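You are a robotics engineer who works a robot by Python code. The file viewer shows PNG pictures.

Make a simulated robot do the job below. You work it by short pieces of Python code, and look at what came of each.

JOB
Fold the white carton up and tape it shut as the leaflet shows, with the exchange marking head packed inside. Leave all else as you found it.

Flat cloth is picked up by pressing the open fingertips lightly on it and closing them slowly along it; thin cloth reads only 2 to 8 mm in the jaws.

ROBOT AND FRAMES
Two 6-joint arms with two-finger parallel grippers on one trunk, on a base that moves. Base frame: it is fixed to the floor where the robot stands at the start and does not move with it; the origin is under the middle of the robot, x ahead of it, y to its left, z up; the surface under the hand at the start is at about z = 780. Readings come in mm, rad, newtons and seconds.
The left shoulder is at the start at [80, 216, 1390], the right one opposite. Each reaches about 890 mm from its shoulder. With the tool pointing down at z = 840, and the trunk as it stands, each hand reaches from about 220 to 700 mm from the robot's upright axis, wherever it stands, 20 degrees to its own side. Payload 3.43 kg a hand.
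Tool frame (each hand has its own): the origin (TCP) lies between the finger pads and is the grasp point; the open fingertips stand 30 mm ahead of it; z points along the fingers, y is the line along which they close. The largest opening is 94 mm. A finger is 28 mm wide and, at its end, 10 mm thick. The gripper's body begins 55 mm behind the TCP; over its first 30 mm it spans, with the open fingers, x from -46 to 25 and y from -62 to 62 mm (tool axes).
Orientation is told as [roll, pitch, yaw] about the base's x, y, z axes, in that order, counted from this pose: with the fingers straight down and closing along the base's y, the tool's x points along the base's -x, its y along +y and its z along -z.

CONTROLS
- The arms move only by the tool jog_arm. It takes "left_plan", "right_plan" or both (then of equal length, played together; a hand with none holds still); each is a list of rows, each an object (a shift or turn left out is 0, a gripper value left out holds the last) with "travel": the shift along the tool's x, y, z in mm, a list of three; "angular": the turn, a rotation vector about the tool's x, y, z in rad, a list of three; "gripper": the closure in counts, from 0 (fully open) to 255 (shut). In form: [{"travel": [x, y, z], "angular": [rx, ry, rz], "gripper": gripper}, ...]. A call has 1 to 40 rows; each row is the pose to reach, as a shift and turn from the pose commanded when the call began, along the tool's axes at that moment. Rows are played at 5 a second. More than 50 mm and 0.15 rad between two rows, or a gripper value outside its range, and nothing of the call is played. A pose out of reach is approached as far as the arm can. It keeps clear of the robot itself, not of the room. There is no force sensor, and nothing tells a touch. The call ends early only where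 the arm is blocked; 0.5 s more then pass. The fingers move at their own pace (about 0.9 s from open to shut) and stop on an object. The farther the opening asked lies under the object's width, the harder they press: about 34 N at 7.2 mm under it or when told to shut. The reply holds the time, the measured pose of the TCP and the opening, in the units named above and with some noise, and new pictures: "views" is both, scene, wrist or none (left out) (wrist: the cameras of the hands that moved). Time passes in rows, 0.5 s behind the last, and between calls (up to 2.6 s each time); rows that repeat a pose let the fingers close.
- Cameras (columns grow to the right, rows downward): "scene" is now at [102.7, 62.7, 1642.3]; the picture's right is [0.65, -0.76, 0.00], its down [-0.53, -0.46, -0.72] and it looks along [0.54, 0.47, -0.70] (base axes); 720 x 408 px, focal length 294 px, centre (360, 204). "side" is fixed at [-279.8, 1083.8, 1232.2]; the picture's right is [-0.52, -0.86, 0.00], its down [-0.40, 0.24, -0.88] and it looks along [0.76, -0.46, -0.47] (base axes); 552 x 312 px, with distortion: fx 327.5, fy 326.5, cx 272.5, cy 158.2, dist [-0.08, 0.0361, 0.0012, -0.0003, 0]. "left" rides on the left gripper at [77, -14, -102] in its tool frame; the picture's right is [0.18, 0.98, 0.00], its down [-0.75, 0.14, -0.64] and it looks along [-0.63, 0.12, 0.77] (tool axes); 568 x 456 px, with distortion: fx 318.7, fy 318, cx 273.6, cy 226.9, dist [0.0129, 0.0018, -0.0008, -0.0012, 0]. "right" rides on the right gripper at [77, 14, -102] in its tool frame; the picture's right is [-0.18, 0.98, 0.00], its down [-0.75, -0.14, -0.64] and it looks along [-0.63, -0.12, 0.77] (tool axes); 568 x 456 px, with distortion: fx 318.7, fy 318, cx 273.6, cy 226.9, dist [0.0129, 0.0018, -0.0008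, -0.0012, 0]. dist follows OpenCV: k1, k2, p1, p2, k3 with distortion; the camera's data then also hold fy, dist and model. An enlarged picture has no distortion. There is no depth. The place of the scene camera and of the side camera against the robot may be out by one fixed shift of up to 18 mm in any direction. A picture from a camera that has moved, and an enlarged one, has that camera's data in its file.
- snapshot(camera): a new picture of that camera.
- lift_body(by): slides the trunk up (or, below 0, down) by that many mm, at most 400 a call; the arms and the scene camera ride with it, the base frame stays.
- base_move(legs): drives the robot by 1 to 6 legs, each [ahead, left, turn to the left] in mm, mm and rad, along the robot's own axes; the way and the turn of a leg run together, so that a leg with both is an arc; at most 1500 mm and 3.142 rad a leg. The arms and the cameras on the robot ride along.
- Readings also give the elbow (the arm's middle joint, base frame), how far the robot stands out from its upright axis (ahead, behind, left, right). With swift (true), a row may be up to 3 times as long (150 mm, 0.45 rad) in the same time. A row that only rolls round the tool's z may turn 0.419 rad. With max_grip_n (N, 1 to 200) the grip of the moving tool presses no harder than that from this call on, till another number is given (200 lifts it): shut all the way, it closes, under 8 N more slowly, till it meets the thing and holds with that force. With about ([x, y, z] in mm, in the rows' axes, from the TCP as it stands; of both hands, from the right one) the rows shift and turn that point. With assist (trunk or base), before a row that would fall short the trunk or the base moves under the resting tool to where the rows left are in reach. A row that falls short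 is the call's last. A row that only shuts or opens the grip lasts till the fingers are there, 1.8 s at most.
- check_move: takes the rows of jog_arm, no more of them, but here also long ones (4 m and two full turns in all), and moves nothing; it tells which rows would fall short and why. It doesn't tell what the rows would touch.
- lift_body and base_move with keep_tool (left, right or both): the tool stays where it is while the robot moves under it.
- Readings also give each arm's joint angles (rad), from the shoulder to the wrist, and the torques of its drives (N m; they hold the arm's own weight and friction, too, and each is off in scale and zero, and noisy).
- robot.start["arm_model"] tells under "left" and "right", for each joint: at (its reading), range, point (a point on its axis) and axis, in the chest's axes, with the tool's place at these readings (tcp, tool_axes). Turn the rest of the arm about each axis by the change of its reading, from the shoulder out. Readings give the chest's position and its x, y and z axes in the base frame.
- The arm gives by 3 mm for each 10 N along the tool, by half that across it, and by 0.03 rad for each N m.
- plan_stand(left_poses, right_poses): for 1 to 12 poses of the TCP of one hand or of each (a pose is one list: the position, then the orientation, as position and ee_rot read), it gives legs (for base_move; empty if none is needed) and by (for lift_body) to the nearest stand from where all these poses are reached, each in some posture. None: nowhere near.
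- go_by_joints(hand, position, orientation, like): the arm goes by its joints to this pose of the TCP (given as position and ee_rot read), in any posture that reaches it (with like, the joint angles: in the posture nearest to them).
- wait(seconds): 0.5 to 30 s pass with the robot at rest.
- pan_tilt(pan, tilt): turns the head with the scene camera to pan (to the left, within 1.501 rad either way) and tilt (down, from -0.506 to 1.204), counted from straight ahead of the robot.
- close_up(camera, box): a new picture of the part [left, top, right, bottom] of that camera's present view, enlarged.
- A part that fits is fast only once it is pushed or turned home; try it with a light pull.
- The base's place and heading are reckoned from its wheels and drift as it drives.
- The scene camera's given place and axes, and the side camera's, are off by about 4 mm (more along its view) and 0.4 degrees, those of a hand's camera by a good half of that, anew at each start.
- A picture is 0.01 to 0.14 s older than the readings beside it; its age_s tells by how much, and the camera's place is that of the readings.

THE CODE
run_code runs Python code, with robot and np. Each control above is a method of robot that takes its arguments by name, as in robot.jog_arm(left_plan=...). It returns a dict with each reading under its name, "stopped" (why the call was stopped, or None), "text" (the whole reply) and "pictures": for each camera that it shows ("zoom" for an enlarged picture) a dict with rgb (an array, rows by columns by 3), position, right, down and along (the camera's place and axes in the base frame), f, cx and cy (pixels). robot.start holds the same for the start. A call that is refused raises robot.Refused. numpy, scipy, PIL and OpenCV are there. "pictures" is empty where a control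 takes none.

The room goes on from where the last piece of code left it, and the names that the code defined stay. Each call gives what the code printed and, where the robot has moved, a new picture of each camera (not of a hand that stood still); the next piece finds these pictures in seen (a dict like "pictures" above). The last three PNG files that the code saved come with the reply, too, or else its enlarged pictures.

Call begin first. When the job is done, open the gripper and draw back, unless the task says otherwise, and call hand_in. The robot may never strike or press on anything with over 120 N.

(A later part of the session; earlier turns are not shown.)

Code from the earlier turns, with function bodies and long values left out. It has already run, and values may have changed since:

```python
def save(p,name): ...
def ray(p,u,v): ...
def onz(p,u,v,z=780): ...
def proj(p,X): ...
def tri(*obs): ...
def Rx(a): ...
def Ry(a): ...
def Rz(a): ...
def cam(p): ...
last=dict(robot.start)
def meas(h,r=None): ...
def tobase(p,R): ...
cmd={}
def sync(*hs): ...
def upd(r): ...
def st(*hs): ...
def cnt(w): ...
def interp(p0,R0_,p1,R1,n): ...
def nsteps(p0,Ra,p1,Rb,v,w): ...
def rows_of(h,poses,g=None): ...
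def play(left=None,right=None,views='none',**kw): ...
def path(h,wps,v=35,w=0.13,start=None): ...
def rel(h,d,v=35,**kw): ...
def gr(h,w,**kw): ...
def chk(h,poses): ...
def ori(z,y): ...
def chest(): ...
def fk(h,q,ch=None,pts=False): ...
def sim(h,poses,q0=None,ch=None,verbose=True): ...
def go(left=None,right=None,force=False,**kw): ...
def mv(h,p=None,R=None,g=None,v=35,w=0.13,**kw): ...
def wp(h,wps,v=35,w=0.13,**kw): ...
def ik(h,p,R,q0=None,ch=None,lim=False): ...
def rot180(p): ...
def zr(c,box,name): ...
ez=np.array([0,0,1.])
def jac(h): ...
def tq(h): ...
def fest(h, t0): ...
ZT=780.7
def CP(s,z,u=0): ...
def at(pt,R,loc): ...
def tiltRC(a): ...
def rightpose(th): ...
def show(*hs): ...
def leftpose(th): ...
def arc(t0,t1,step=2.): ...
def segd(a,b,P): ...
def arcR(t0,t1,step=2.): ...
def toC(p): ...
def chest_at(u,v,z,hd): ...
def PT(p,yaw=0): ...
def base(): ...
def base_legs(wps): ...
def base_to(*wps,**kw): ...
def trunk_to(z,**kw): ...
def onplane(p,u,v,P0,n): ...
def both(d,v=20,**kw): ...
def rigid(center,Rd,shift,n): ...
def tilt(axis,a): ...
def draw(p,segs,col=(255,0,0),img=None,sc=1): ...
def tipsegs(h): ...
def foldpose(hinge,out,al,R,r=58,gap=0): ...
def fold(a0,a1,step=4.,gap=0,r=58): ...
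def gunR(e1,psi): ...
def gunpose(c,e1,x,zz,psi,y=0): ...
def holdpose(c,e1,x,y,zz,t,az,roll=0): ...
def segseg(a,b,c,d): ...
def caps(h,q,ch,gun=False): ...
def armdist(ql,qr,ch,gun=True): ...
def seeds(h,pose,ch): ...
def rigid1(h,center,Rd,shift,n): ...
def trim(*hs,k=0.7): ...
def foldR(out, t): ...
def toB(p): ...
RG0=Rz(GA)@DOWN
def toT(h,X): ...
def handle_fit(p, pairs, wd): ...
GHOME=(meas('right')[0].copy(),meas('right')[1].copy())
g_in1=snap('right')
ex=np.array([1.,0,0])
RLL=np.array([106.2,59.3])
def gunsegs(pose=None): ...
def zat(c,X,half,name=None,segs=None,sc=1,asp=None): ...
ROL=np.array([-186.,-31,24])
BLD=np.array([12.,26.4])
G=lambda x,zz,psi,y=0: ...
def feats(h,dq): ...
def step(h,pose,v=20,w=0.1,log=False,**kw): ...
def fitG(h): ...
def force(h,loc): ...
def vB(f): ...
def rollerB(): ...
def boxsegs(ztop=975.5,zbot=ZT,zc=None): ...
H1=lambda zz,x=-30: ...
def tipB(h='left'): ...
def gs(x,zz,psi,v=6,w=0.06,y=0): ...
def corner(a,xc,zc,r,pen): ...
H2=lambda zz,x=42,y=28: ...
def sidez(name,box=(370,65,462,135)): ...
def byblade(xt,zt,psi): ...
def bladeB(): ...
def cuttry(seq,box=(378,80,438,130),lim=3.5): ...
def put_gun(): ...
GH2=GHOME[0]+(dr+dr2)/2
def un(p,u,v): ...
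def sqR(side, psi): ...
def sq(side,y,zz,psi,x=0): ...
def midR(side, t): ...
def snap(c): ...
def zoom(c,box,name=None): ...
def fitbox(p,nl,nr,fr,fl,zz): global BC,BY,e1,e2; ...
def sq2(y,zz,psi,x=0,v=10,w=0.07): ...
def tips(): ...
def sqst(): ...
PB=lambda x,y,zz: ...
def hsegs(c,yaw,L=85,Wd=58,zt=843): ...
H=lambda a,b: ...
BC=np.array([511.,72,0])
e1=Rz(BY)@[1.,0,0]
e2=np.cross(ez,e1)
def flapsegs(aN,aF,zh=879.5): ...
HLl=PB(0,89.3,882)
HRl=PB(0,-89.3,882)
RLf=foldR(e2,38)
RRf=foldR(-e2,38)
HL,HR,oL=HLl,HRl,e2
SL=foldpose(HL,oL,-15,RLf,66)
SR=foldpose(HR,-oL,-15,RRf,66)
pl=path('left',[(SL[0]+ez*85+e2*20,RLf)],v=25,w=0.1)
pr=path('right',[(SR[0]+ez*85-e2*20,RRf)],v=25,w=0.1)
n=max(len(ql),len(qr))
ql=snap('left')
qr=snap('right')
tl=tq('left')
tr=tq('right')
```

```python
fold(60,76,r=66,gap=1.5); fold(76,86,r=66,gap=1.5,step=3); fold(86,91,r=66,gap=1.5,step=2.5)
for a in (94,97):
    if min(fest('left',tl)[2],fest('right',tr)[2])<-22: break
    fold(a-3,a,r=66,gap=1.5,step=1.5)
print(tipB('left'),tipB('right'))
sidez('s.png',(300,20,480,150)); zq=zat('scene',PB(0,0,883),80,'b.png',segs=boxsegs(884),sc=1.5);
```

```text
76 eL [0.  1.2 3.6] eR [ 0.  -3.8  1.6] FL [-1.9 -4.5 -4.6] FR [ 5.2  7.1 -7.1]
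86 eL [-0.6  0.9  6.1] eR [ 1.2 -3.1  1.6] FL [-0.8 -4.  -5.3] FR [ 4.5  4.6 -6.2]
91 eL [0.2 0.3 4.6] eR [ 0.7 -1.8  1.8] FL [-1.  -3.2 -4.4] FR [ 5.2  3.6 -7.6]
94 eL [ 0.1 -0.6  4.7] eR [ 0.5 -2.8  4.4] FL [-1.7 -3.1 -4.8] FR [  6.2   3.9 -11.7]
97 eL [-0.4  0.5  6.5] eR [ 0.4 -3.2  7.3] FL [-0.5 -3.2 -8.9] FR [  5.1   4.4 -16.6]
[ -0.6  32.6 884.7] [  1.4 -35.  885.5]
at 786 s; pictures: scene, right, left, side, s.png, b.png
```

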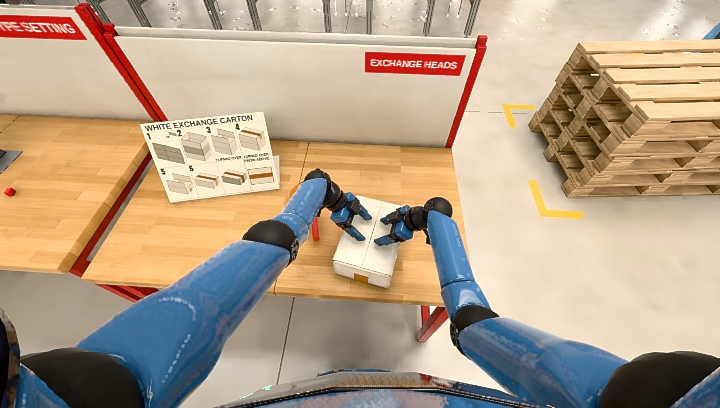

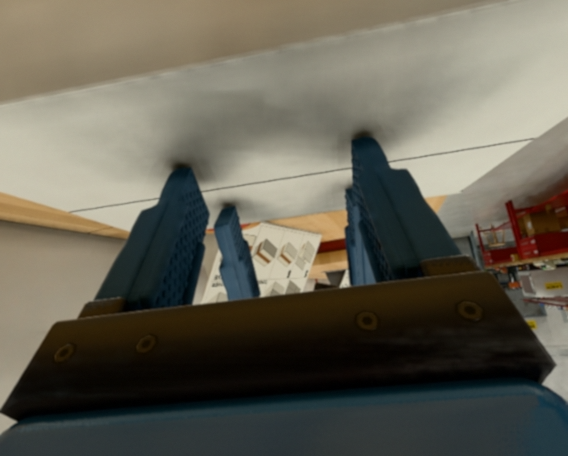

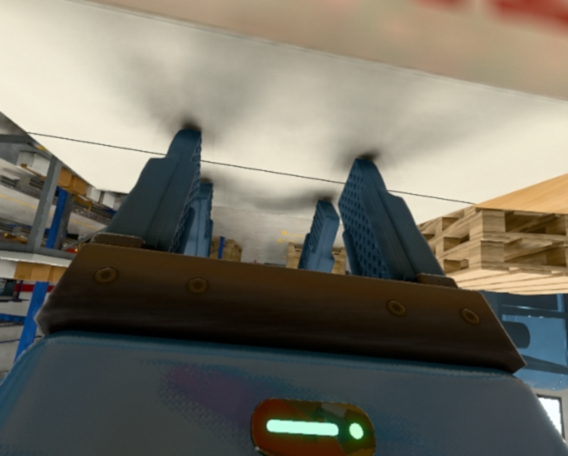

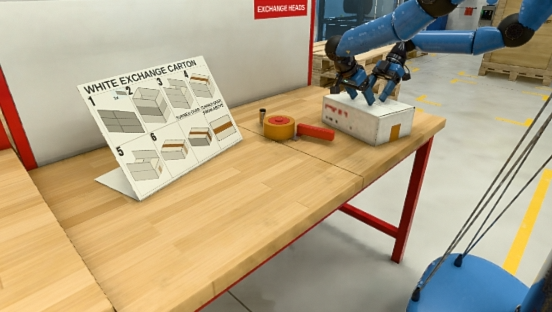

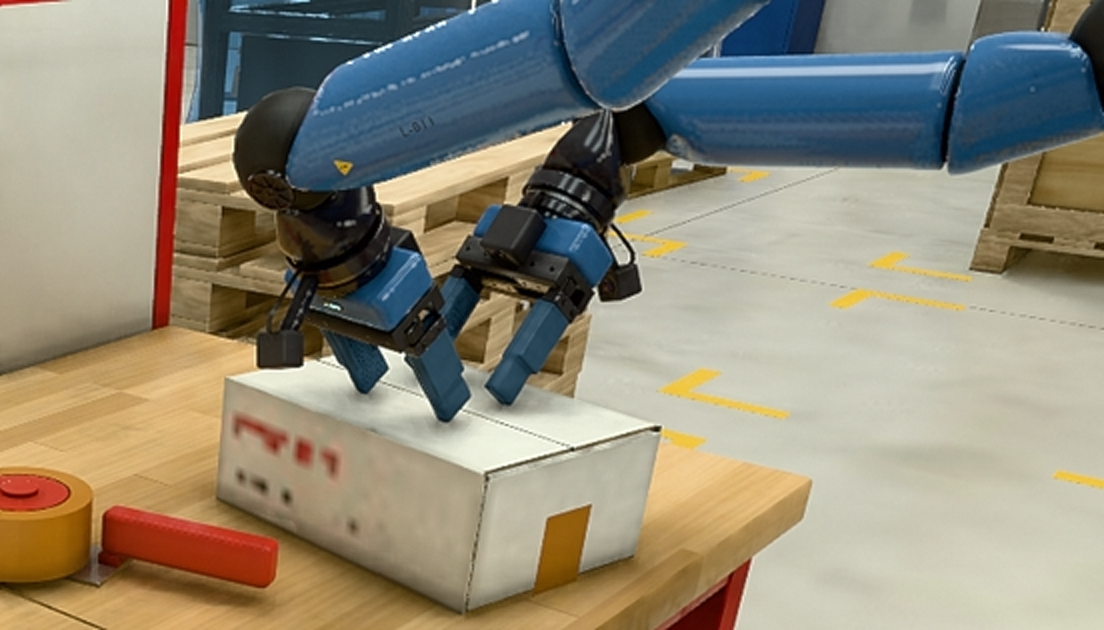

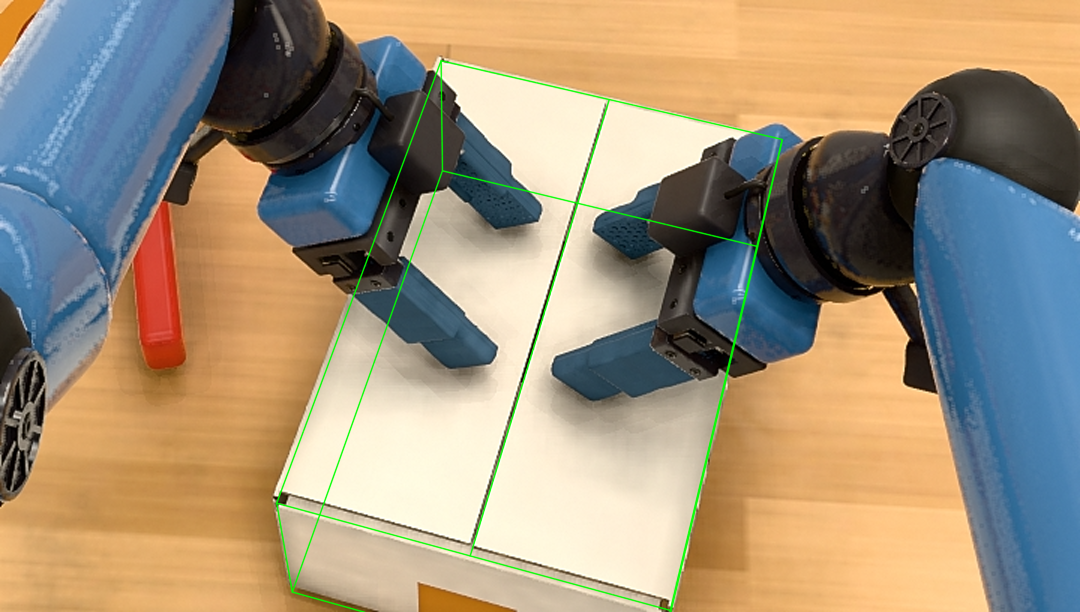

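```python
fold(97,85,r=66,gap=1.5,step=3); fold(85,45,r=66,gap=1.5,step=5)
go(left=path('left',[(cmd['left'][0]+ez*70+e2*70,None)],v=20),right=path('right',[(cmd['right'][0]+ez*70-e2*60,None)],v=20)); st()
sidez('s.png',(300,20,480,150)); zq=zat('scene',PB(0,0,883),80,'b.png',segs=boxsegs(884),sc=1.5);
print(GH2,GHOME,RG0,ROL)
```

```text
85 eL [ 0.1 -1.3  1.4] eR [ 1.6 -0.1  1.4] FL [ 0.1 -0.1 -3.1] FR [-0.3  1.9 -3.1]
45 eL [-1.7 -0.4  1.7] eR [ 0.2 -2.  -1.8] FL [ 0.1 -0.9 -1. ] FR [ 2.4  1.3 -2. ]
left p [ 547.6  201.5 1026.7] err [-0.7  0.3  1.1] aerr [-0.   0.1  0. ] w 70.1 z [-0.17, -0.59, -0.79] y [0.96, -0.28, -0.0] q [0.01, 0.64, 0.0, 0.99, 0.65, -1.79, -1.77]
right p [ 478.7  -49.3 1025.3] err [ 2.2 -1.7 -0.3] aerr [ 0.2  0.  -0. ] w 69.6 z [0.17, 0.59, -0.79] y [-0.96, 0.28, 0.0] q [0.13, 0.21, 0.0, 1.64, 0.66, -1.71, -1.28]
[627.7 288.  834. ] (array([631.4, 296.6, 834. ]), array([[-1. , -0.2, -0. ],
       [-0.2,  1. ,  0. ],
       [ 0. ,  0. , -1. ]])) [[-1.  -0.2  0. ]
 [-0.2  1.   0. ]
 [ 0.   0.  -1. ]] [-186.  -31.   24.]
at 790 s; pictures: scene, right, left, side, s.png, b.png
```

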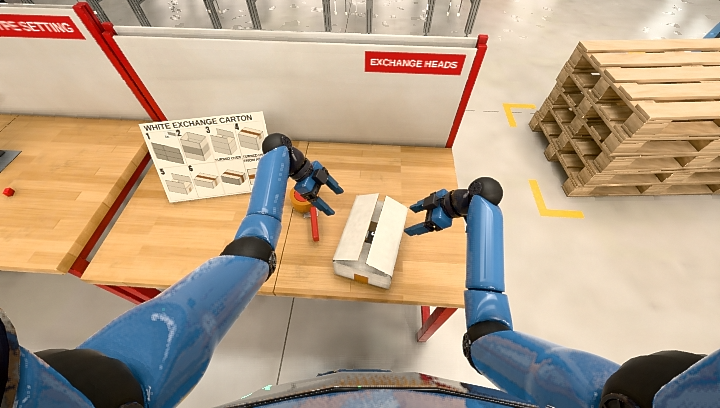

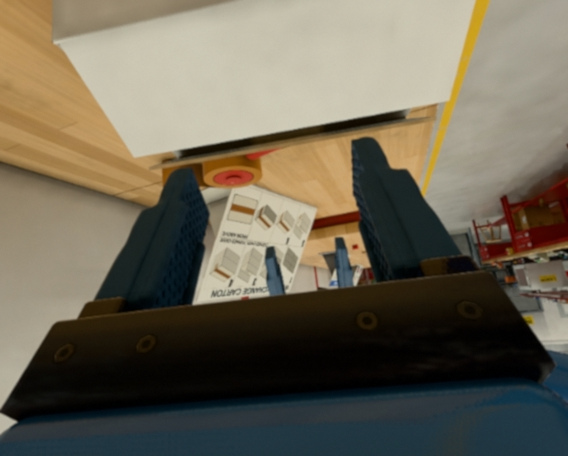

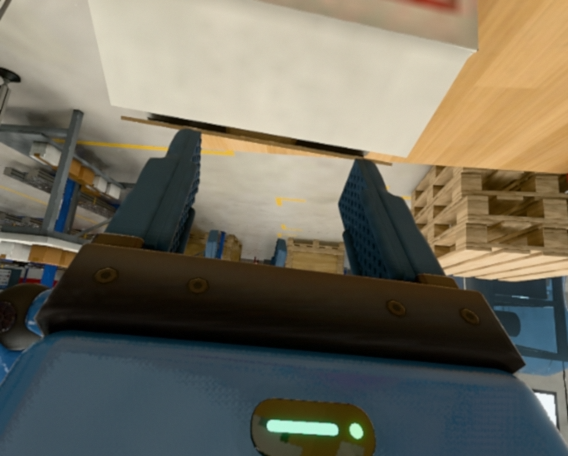

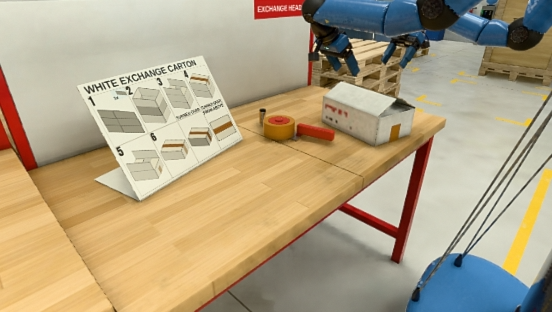

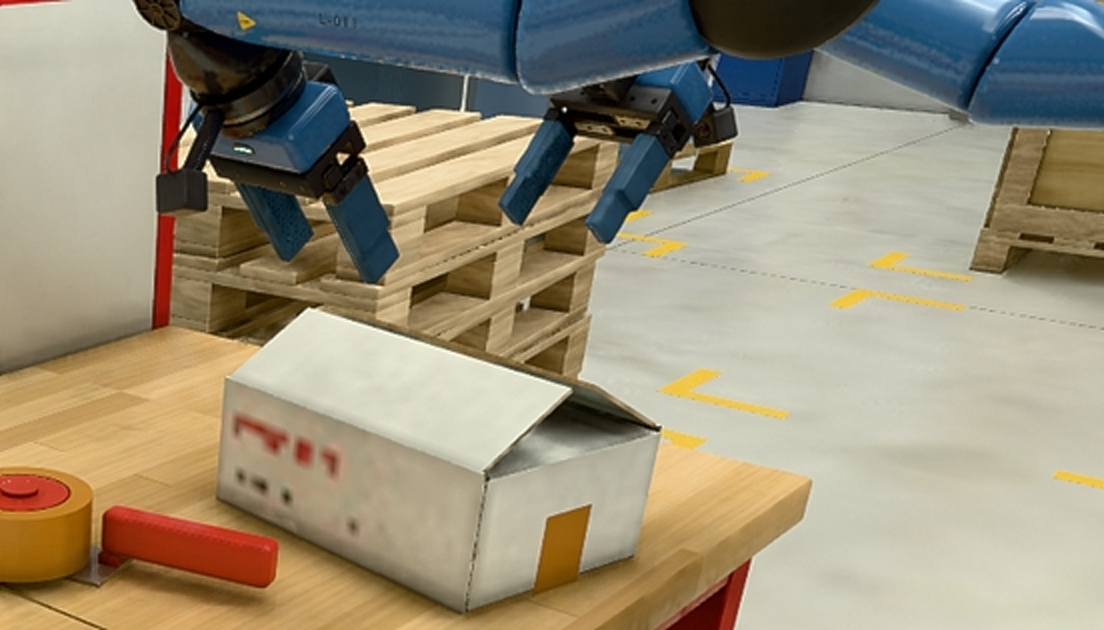

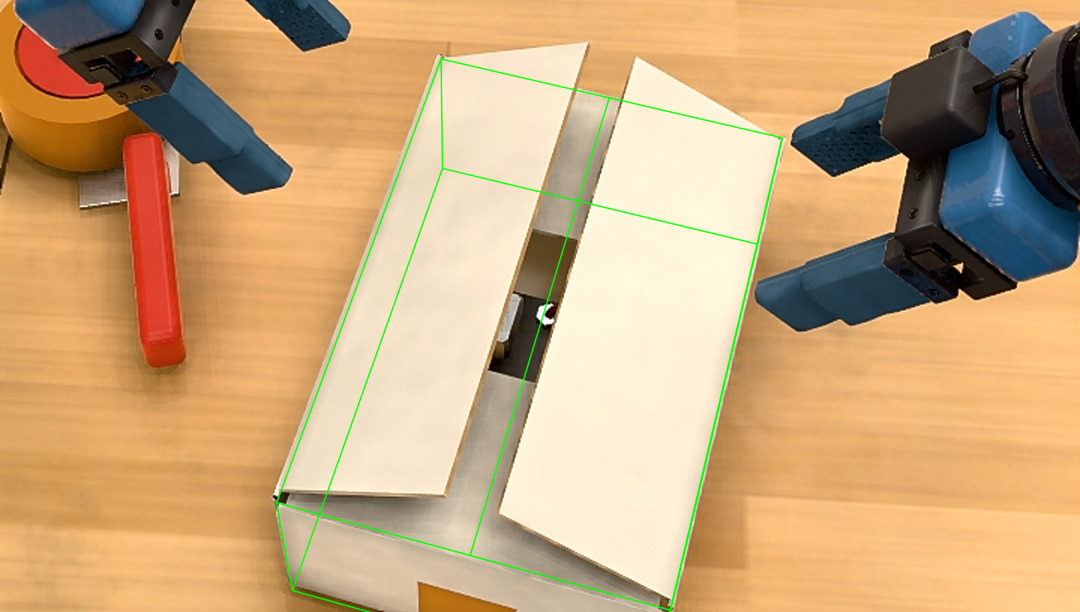

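```python
TOP=885.5
def tabclear(h,q,ch,gun=False):
    m=1e9; w=None
    for i,(a,b,r_) in enumerate(caps(h,q,ch,gun)):
        if i==4 and h=='left': continue
        X=np.linspace(a,b,12); d=np.c_[np.maximum(325-X[:,0],0),np.maximum(-200-X[:,1],0),np.maximum(X[:,2]-ZT,0)]
        c=np.linalg.norm(d,axis=1).min()-r_
        if c<m: m=c; w=i
    return round(m),w
print('BLD',BLD,'RLL',RLL,'H1',H1[0] if 'H1' in globals() else None)
seq1=[(175,TOP+60,75),(160,TOP-52,55),(143.5,TOP-52,55),(143.5,TOP-5,60),(138,TOP+8,90),(128,TOP+12,120),(50,TOP+12,108),(-12,TOP+12,108)]
seq2=[(-12,TOP+12,108),(-66,TOP+12,120),(-125,TOP+12,137),(-140,TOP+5,150),(-143.5,TOP-55,155),(-250,TOP-30,120),(-250,TOP+60,87)]
def test(stand,zc,seq,hold):
    ch=chest_at(stand[0],stand[1],zc,stand[2]); q=np.array([-0.3,0.5,0,1.2,1.2,-1.0,0.0]); 
    ql,e,mar=ik('left',*hold,np.array([-0.5,0.3,0,1.5,0,-1,0]),ch); print('left',ql.round(2).tolist(),round(e,3),mar.min().round(2),'elbow',fk('left',ql,ch,True)[2][2].round(),tabclear('left',ql,ch))
    for s_ in seq:
        q,e,mar=ik('right',*G(*s_),q,ch); print(s_,q.round(2).tolist(),round(e,3),mar.min().round(2),'elbow',fk('right',q,ch,True)[2][2].round(),'tab',tabclear('right',q,ch,True),'arms',round(armdist(ql,q,ch)))
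S1=(BC[0]-477,BC[1]-29,0); S2=(S1[0]-160,S1[1]+60,0)
test(S1,1268,seq1,holdpose(BC,e1,-30,0,TOP-5,48,40)); test(S2,1323,seq2,holdpose(BC,e1,42,28,TOP-5,47,68))
```

```text
Traceback (most recent call last):
  File "code155", line 10, in <module>
    print('BLD',BLD,'RLL',RLL,'H1',H1[0] if 'H1' in globals() else None)
                                   ~~^^^
TypeError: 'function' object is not subscriptable
at 790 s; pictures: none, as the robot has not moved
```

```python
print('BLD',BLD,'RLL',RLL)
seq1=[(175,TOP+60,75),(160,TOP-52,55),(143.5,TOP-52,55),(143.5,TOP-5,60),(138,TOP+8,90),(128,TOP+12,120),(50,TOP+12,108),(-12,TOP+12,108)]
seq2=[(-12,TOP+12,108),(-66,TOP+12,120),(-125,TOP+12,137),(-140,TOP+5,150),(-143.5,TOP-55,155),(-250,TOP-30,120),(-250,TOP+60,87)]
def test(stand,zc,seq,hold):
    ch=chest_at(stand[0],stand[1],zc,stand[2]); q=np.array([-0.3,0.5,0,1.2,1.2,-1.0,0.0]); 
    ql,e,mar=ik('left',*hold,np.array([-0.5,0.3,0,1.5,0,-1,0]),ch); print('left',ql.round(2).tolist(),round(e,3),mar.min().round(2),'elbow',fk('left',ql,ch,True)[2][2].round(),tabclear('left',ql,ch))
    for s_ in seq:
        q,e,mar=ik('right',*G(*s_),q,ch); print(s_,q.round(2).tolist(),round(e,3),mar.min().round(2),'elbow',fk('right',q,ch,True)[2][2].round(),'tab',tabclear('right',q,ch,True),'arms',round(armdist(ql,q,ch)))
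S1=(BC[0]-477,BC[1]-29,0); S2=(S1[0]-160,S1[1]+60,0)
test(S1,1268,seq1,holdpose(BC,e1,-30,0,TOP-5,48,40)); test(S2,1323,seq2,holdpose(BC,e1,42,28,TOP-5,47,68))
```

```text
BLD [12.  26.4] RLL [106.2  59.3]
left [-0.14, -0.12, 0.0, 2.27, 0.58, -1.52, -0.67] 0.0 0.29 elbow [106. 260. 904.] (112, 5)
(175, 945.5, 75) [0.07, 0.67, 0.0, 1.4, 1.47, -1.38, 2.18] 0.0 0.62 elbow [ 367. -190. 1007.] tab (135, 8) arms 160
(160, 833.5, 55) [0.08, 0.76, 0.0, 0.79, 1.57, -1.37, 2.0] 0.0 0.63 elbow [ 390. -196. 1031.] tab (23, 8) arms 149
(143.5, 833.5, 55) [0.08, 0.69, 0.0, 0.93, 1.56, -1.37, 2.06] 0.0 0.64 elbow [ 371. -193. 1012.] tab (23, 8) arms 134
(143.5, 880.5, 60) [0.07, 0.64, 0.0, 1.18, 1.52, -1.37, 2.19] 0.0 0.64 elbow [ 360. -191. 1000.] tab (70, 8) arms 124
(138, 893.5, 90) [0.03, 0.4, 0.0, 1.71, 1.44, -1.36, 1.97] 0.0 0.65 elbow [ 290. -178.  949.] tab (83, 8) arms 117
(128, 897.5, 120) [-0.04, 0.13, 0.0, 2.04, 1.39, -1.3, 1.5] 0.0 0.53 elbow [ 197. -169.  913.] tab (87, 8) arms 88
(50, 897.5, 108) [-0.08, 0.05, 0.0, 2.19, 1.34, -1.29, 1.8] 0.0 0.37 elbow [ 169. -168.  908.] tab (87, 8) arms 29
(-12, 897.5, 108) [-0.16, -0.1, 0.0, 2.36, 1.28, -1.23, 1.83] 0.0 0.21 elbow [ 115. -173.  904.] tab (87, 8) arms -33
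left [-0.12, 0.75, 0.0, 0.83, 0.81, -1.42, -1.41] 0.0 0.59 elbow [ 227.  287. 1084.] (115, 5)
(-12, 897.5, 108) [0.04, 0.24, 0.0, 1.76, 1.47, -1.35, 1.53] 0.0 0.66 elbow [  76. -117.  980.] tab (87, 8) arms 1
(-66, 897.5, 120) [-0.03, -0.0, 0.0, 2.01, 1.44, -1.29, 1.34] 0.0 0.56 elbow [ -10. -112.  961.] tab (87, 8) arms 22
(-125, 897.5, 137) [-0.16, -0.29, 0.0, 2.17, 1.43, -1.16, 0.92] 0.0 0.39 elbow [-115. -124.  966.] tab (87, 8) arms 56
(-140, 890.5, 150) [-0.24, -0.41, 0.0, 2.13, 1.49, -1.06, 0.52] 0.0 0.44 elbow [-154. -139.  976.] tab (80, 8) arms 68
(-143.5, 830.5, 155) [-0.26, -0.42, 0.0, 1.9, 1.63, -1.03, 0.16] 0.0 0.67 elbow [-156. -143.  977.] tab (20, 8) arms 109
(-250, 855.5, 120) [-0.35, -0.51, 0.0, 2.29, 1.42, -0.95, 1.14] 0.0 0.27 elbow [-182. -163.  989.] tab (62, 8) arms 54
(-250, 945.5, 87) [-0.12, -0.11, 0.0, 2.38, 1.31, -1.27, 2.19] 0.0 0.19 elbow [ -49. -113.  959.] tab (143, 8) arms 46
at 790 s; pictures: none, as the robot has not moved
```

```python
b,_=base()
pl=path('left',[(b+[440,250,1125],PT(40),cnt(70))],v=30,w=0.1); pr=path('right',[(b+[595,-221,1020],RG0,cnt(60))],v=25,w=0.1)
ml,ql=sim('left',pl); mr,qr=sim('right',pr)
go(left=pl,right=pr)
base_to((30,510,0)); st()
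zq=zat('scene',[660,330,830],80,'b.png',sc=1.5);
```

```text
left sim: n 19 margin 0.12 at (18, 3) err 0.000 jump 0.13 elbow zmin 1114 q_end [0.16, -0.33, 0.0, 2.45, 0.13, -1.25, -0.14]
right sim: n 13 margin 0.16 at (12, 5) err 0.000 jump 0.09 elbow zmin 1132 q_end [0.01, 0.49, 0.0, 1.35, -0.0, -1.84, -0.2]
base (array([ 23.9, 504.5,   0. ]), np.float64(-0.5156620156177414))
left p [ 469.6  751.2 1127. ] err [0. 0. 0.] aerr [0. 0. 0.] w 70.1 z [0.77, -0.0, -0.64] y [0.01, 1.0, 0.0] q [0.15, -0.32, 0.0, 2.45, 0.12, -1.26, -0.14]
right p [ 623.7  277.9 1019.3] err [0. 0. 0.] aerr [0. 0. 0.] w 60.0 z [0.0, -0.0, -1.0] y [-0.19, 0.98, -0.0] q [0.02, 0.49, 0.0, 1.34, 0.0, -1.83, -0.21]
at 798 s; pictures: scene, right, left, side, b.png
```

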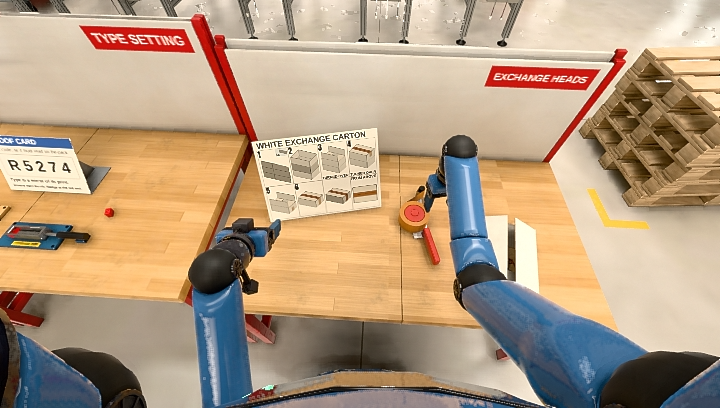

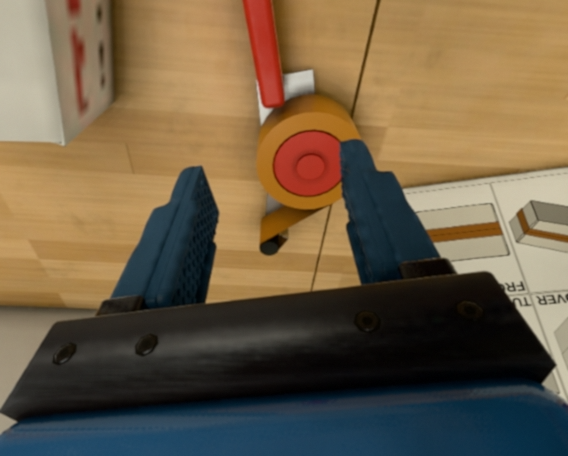

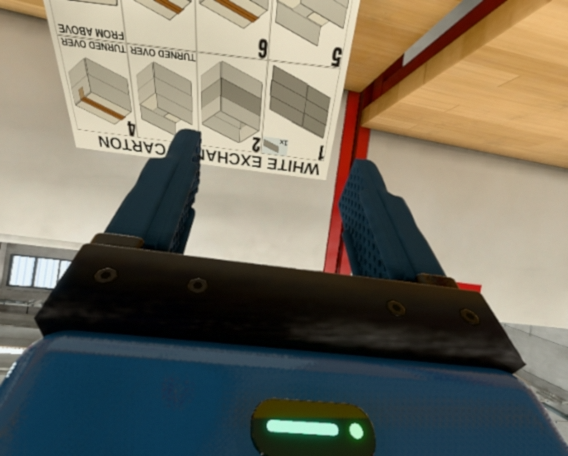

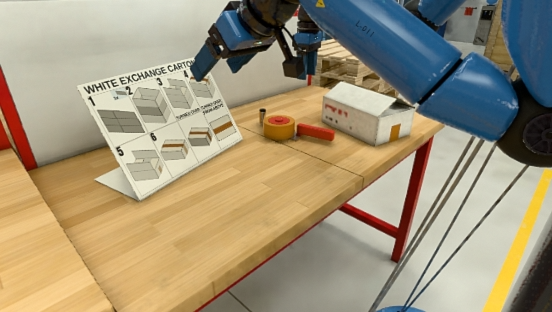

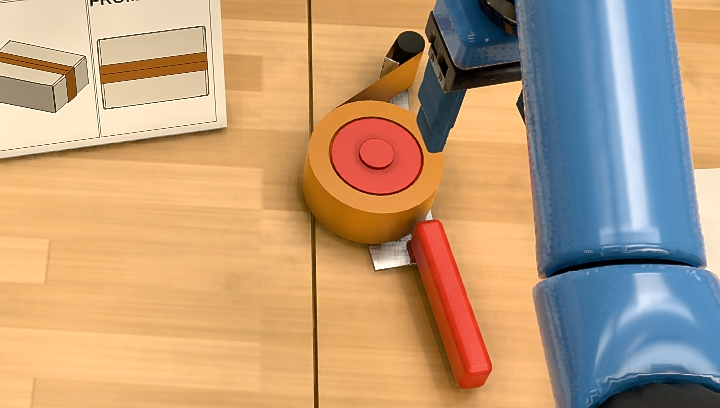

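```python
trunk_to(1390)
mv('right',np.array([628,289,894.]),GHOME[1],v=12); st('right')
qg=snap('right')
print(type(g_in1))
gi=g_in1['rgb'] if isinstance(g_in1,dict) else g_in1
save(np.hstack([gi,qg['rgb']]),'a.png')
save(draw(qg,gunsegs((np.array([628,289,833.5]),GHOME[1])),(0,255,0),sc=2),'b.png')
```

```text
right p [629.  290.6 894.4] err [1.  1.6 0.4] aerr [-0.1 -0.3 -0.1] w 60.0 z [0.0, -0.0, -1.0] y [-0.19, 0.98, -0.0] q [-0.01, 0.5, 0.0, 1.21, 0.0, -1.71, -0.19]
<class 'dict'>
at 801 s; pictures: scene, right, left, side, a.png, b.png
```

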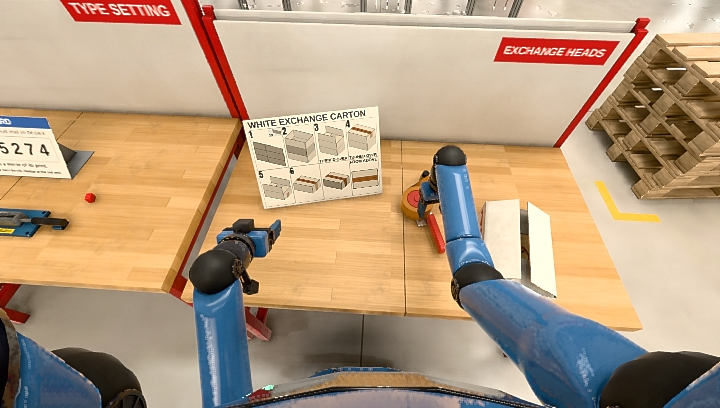

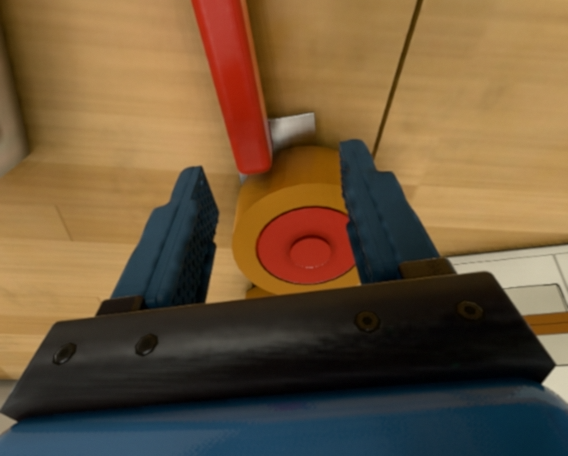

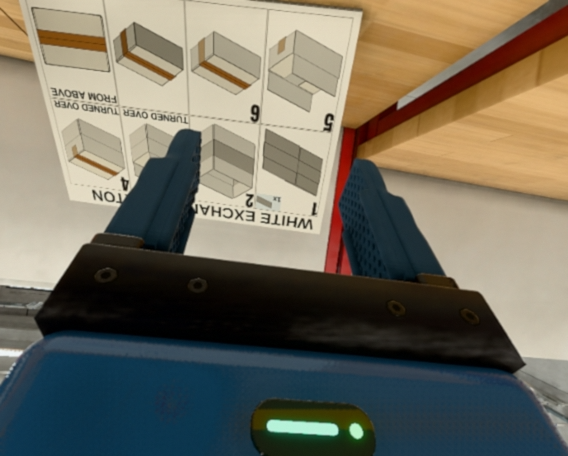

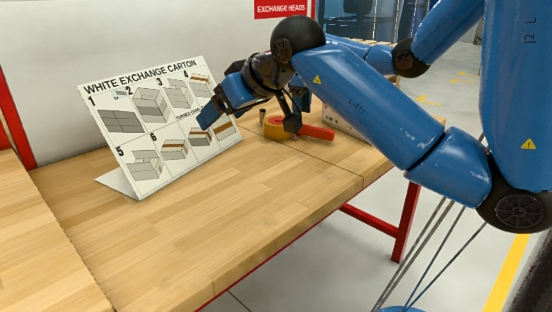

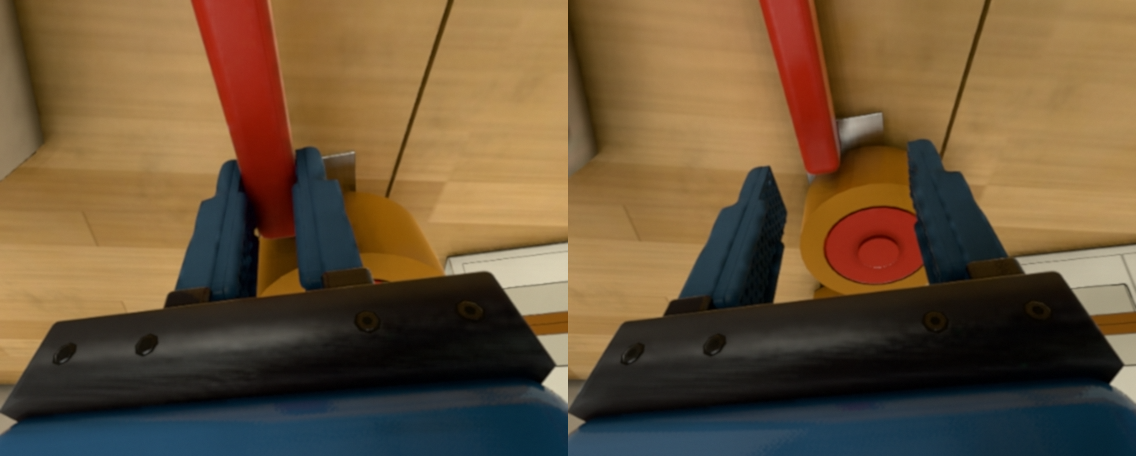

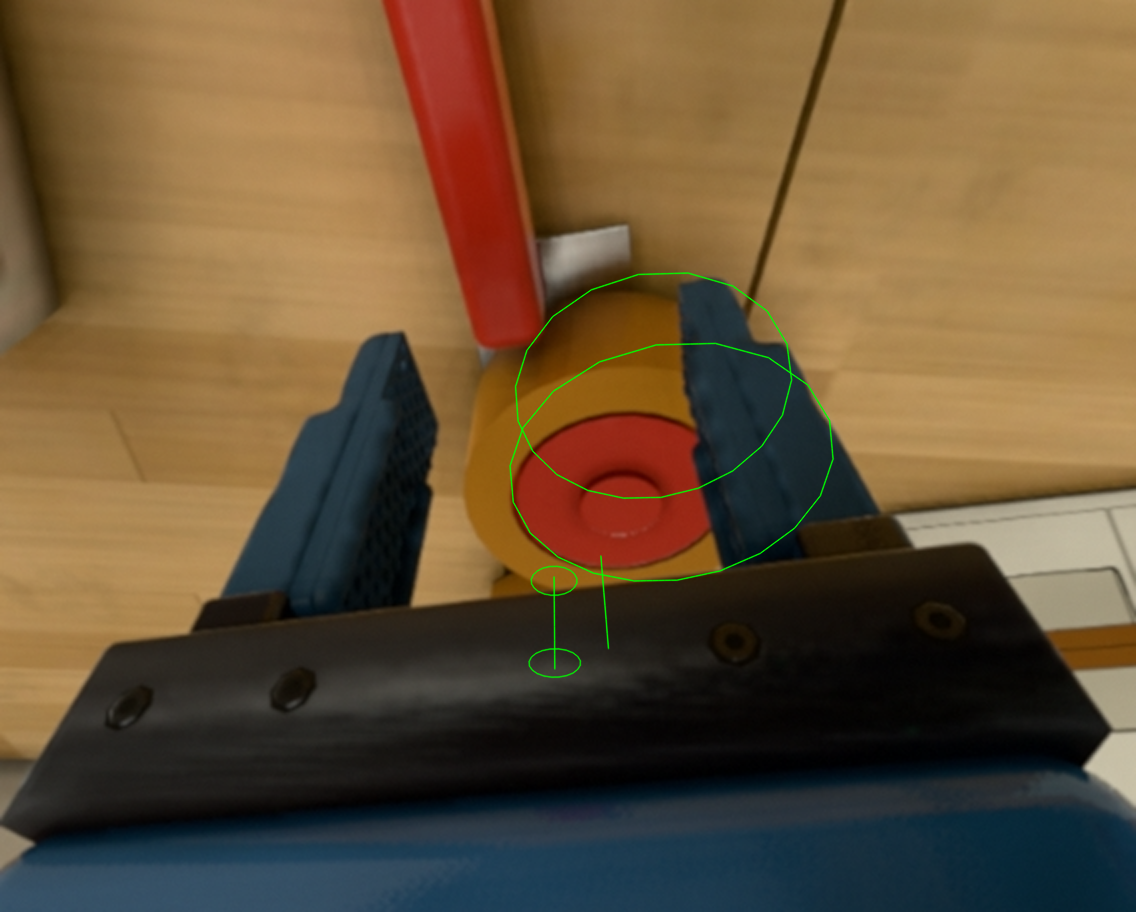

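```python
def handle_line(q,zplane,rows):
    im=q['rgb'].astype(int); m=(im[...,0]>110)&(im[...,1]<0.36*im[...,0])&(im[...,2]<0.36*im[...,0])
    out=[]
    for r_ in rows:
        c=np.where(m[r_,150:320])[0]+150
        out.append([onz(q,c.min()-0.5,r_,zplane),onz(q,c.max()+0.5,r_,zplane)])
    return np.array(out)
# tool pose of the reference picture from its camera pose
def toolpose_of(q):
    o,Rm=cam(q); o2,Rm2=cam(qg); p,R=meas('right')
    Rt=Rm@Rm2.T@R; return o+Rt@R.T@(p-o2),Rt
pg,Rg=toolpose_of(g_in1); print(pg,Rg.round(3).tolist())
dz=pg[2]-833.5
A=handle_line(g_in1,838+dz,range(5,140,15)); B=handle_line(qg,838,range(5,150,15))
At=(A-pg)@Rg; print('ref L',At[:,0,:2].round(1).tolist()); print('ref R',At[:,1,:2].round(1).tolist())
p0=np.array([628,289,833.5]); Bt=(B-p0)@GHOME[1]; print('now L',Bt[:,0,:2].round(1).tolist()); print('now R',Bt[:,1,:2].round(1).tolist())
print('plate',(onz(g_in1,354,152,783+dz)-pg)@Rg,(onz(qg,314.5,113,783)-p0)@GHOME[1])
print('root',(onz(g_in1,275,238,838+dz)-pg)@Rg,(onz(qg,254,174,838)-p0)@GHOME[1])
print('hub',(onz(qg,310.5,252.5,841)-p0)@GHOME[1],ROL[:2]+RLL)
```

```text
[631.8 297.2 891.4] [[-0.982, -0.188, -0.004], [-0.188, 0.982, -0.0], [0.004, 0.0, -1.0]]
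ref L [[71.0, -8.3], [67.8, -8.4], [64.4, -8.5], [60.8, -8.3], [57.0, -8.4], [52.9, -8.2], [48.7, -8.3], [44.2, -8.4], [39.3, -8.2]]
ref R [[67.8, 9.6], [64.5, 9.8], [61.1, 9.9], [57.5, 9.8], [53.6, 9.9], [49.6, 9.8], [45.3, 9.9], [40.8, 9.8], [36.0, 9.6]]
now L [[66.6, -20.5], [61.4, -20.7], [55.8, -20.4], [50.0, -20.6], [43.9, -20.7], [37.4, -20.9], [30.6, -21.1], [23.3, -21.3], [15.5, -21.5], [7.2, -21.2]]
now R [[63.0, -1.2], [57.8, -1.3], [52.3, -1.3], [46.5, -1.4], [40.4, -1.5], [34.0, -2.0], [27.1, -2.1], [19.8, -2.2], [12.1, -2.8], [3.9, -3.5]]
plate [-7.4 40.6 50.5] [-8.3 27.2 50.5]
root [-10.8  -2.4  -4.5] [-15.3 -13.6  -4.6]
hub [-81.1  11.3  -7.8] [-79.8  28.3]
at 801 s; pictures: none, as the robot has not moved
```

```python
GH3=p0+GHOME[1]@[-1,-13.2,0]; GR3=GHOME[1]@Rz(1.7); print(GH3)
gr('right',50)
mv('right',GH3+ez*45,GR3,v=10); mv('right',GH3,GR3,v=8); st('right')
t0r=tq('right'); qh=snap('right')
w=gr('right',0,max_grip_n=200); print(w); st('right'); print(fest('right',t0r))
qi=snap('right'); save(np.hstack([gi,qi['rgb']]),'a.png')
```

```text
[631.5 276.2 833.5]
right p [630.9 277.5 833.5] err [-0.5  1.3  0. ] aerr [0.1 0.  0.1] w 49.8 z [-0.0, 0.0, -1.0] y [-0.16, 0.99, 0.0] q [0.01, 0.54, 0.0, 0.96, 0.0, -1.5, -0.18]
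21.7
right p [630.9 277.4 833.9] err [-0.6  1.2  0.4] aerr [0.1 0.  0.1] w 21.7 z [-0.0, 0.0, -1.0] y [-0.16, 0.99, 0.0] q [0.01, 0.54, 0.0, 0.96, 0.0, -1.5, -0.18]
[ 0.8 -0.  -0.8]
at 806 s; pictures: scene, right, side, a.png
```

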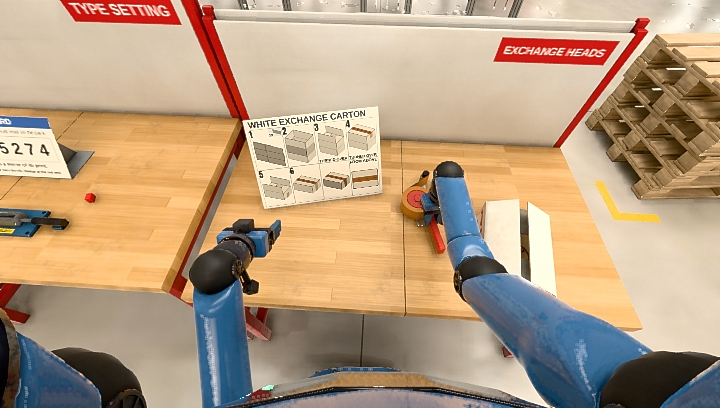

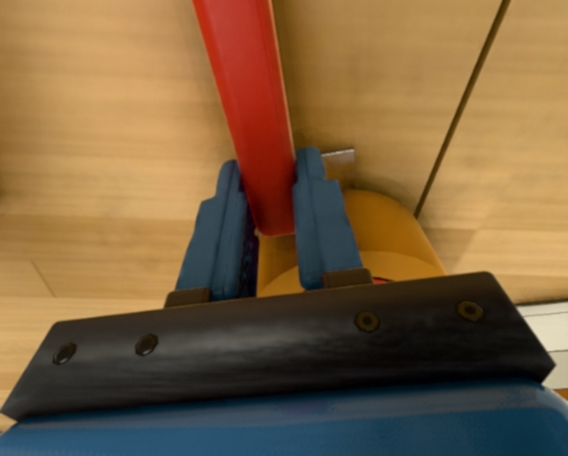

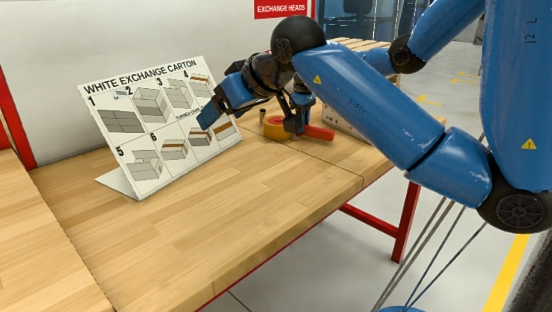

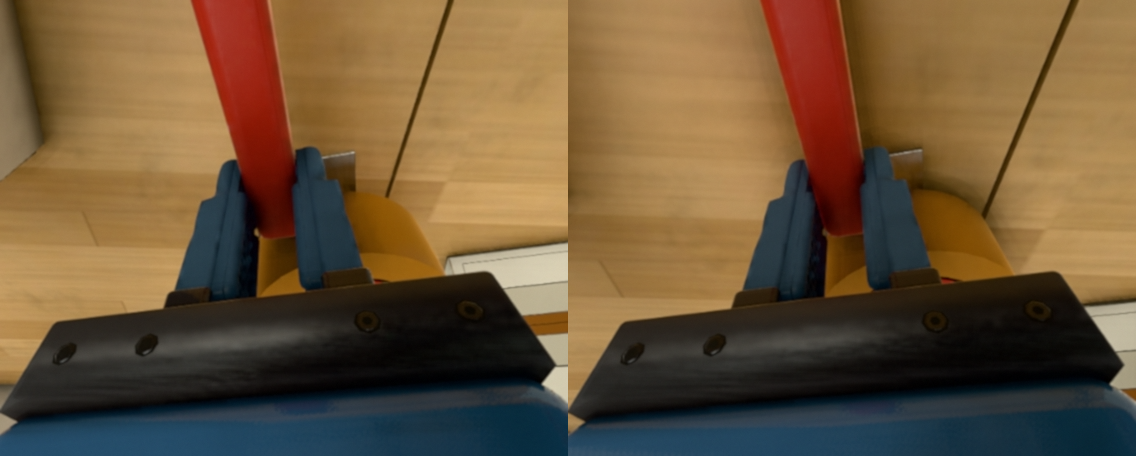

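```python
g_home=qi
mv('right',GH3+ez*15,GR3,v=5); print(fest('right',t0r)); mv('right',GH3+ez*60,GR3,v=10)
g_in2=snap('right'); save(np.hstack([gi,g_in2['rgb']]),'a.png'); print(last['right_width'])
W=[((560,390,925),RG0),((530,430,950),tilt([1,0,0],25)@RG0),((500,480,1030),gunR(ex,170)),gunpose([560,550],ex,0,940,95)]
pr=path('right',W,v=18,w=0.07); m,qr=sim('right',pr)
ql=last['left_joint angles']; print(min(armdist(ql,q,chest()) for q in qr))
print([(p+R@ROL).round().tolist() for p,R in pr[::5]])
print([(p+R@[-80,28,24]).round().tolist() for p,R in pr[::5]])
```

```text
[2.1 0.2 2.8]
21.7
right sim: n 51 margin 0.10 at (9, 5) err 0.000 jump 0.08 elbow zmin 1036 q_end [-0.08, 0.27, 0.0, 1.66, 1.55, -1.5, 1.68]
145.1379342908421
[[811.0, 290.0, 873.0], [766.0, 365.0, 893.0], [736.0, 417.0, 913.0], [717.0, 448.0, 934.0], [707.0, 464.0, 953.0], [697.0, 481.0, 972.0], [688.0, 500.0, 993.0], [679.0, 514.0, 969.0], [653.0, 526.0, 942.0], [611.0, 538.0, 931.0], [560.0, 550.0, 940.0]]
[[697.0, 331.0, 873.0], [651.0, 404.0, 893.0], [620.0, 454.0, 920.0], [602.0, 481.0, 953.0], [595.0, 492.0, 989.0], [588.0, 499.0, 1022.0], [582.0, 503.0, 1052.0], [594.0, 514.0, 1055.0], [602.0, 526.0, 1052.0], [600.0, 538.0, 1052.0], [591.0, 550.0, 1057.0]]
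at 808 s; pictures: scene, right, side, a.png
```

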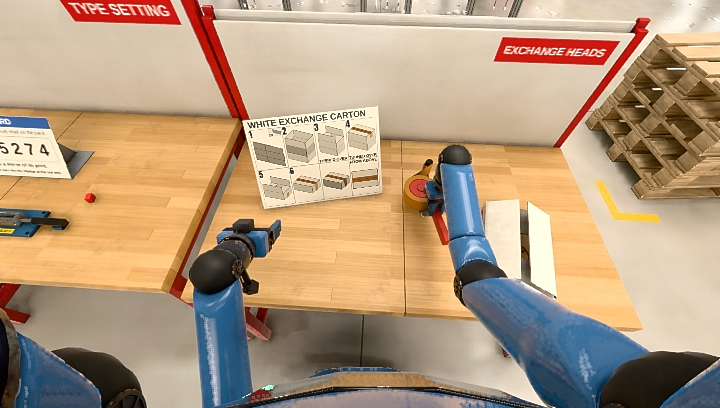

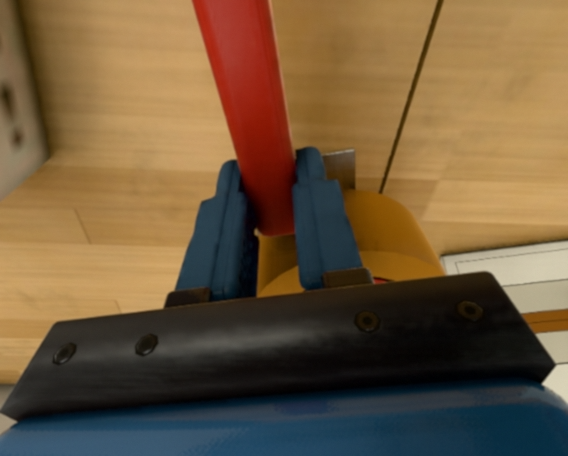

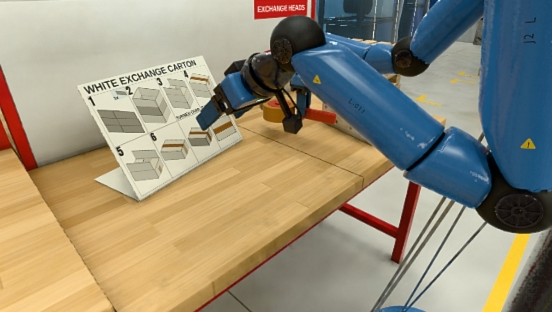

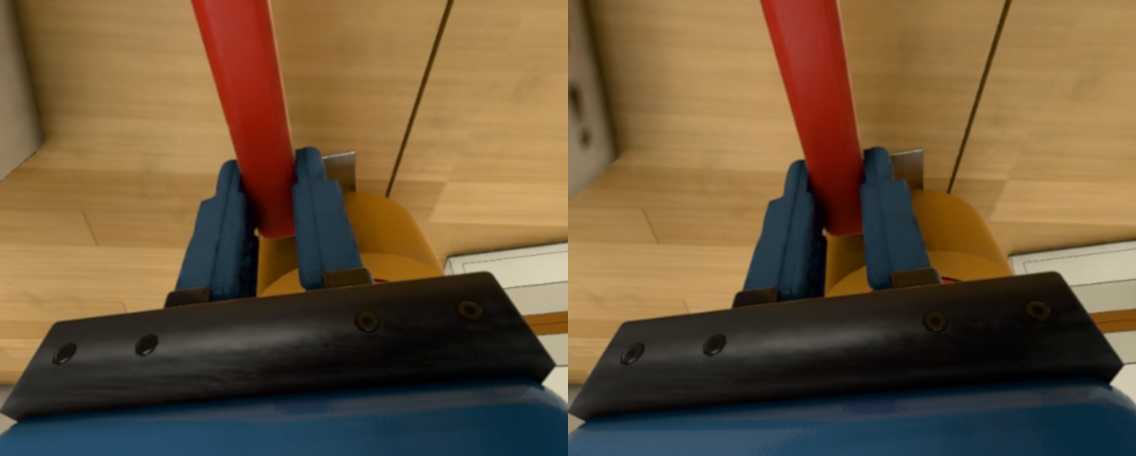

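```python
go(right=pr); st('right')
q=snap('right'); save(np.hstack([g_in2['rgb'],q['rgb']]),'a.png')
X=meas('right')[0]+meas('right')[1]@(ROL*0.7)
zat('side',X,45,'s.png',segs=gunsegs(),sc=2); zat('scene',X,70,'b.png',segs=gunsegs(),sc=1.5);
```

```text
right p [ 545.6  526.5 1127.3] err [ 2.   0.5 -0.5] aerr [-0.2  0.2 -0.1] w 21.7 z [0.0, 1.0, -0.0] y [0.97, -0.0, 0.25] q [-0.08, 0.27, 0.0, 1.66, 1.54, -1.5, 1.68]
at 819 s; pictures: scene, right, side, a.png, s.png, b.png
```

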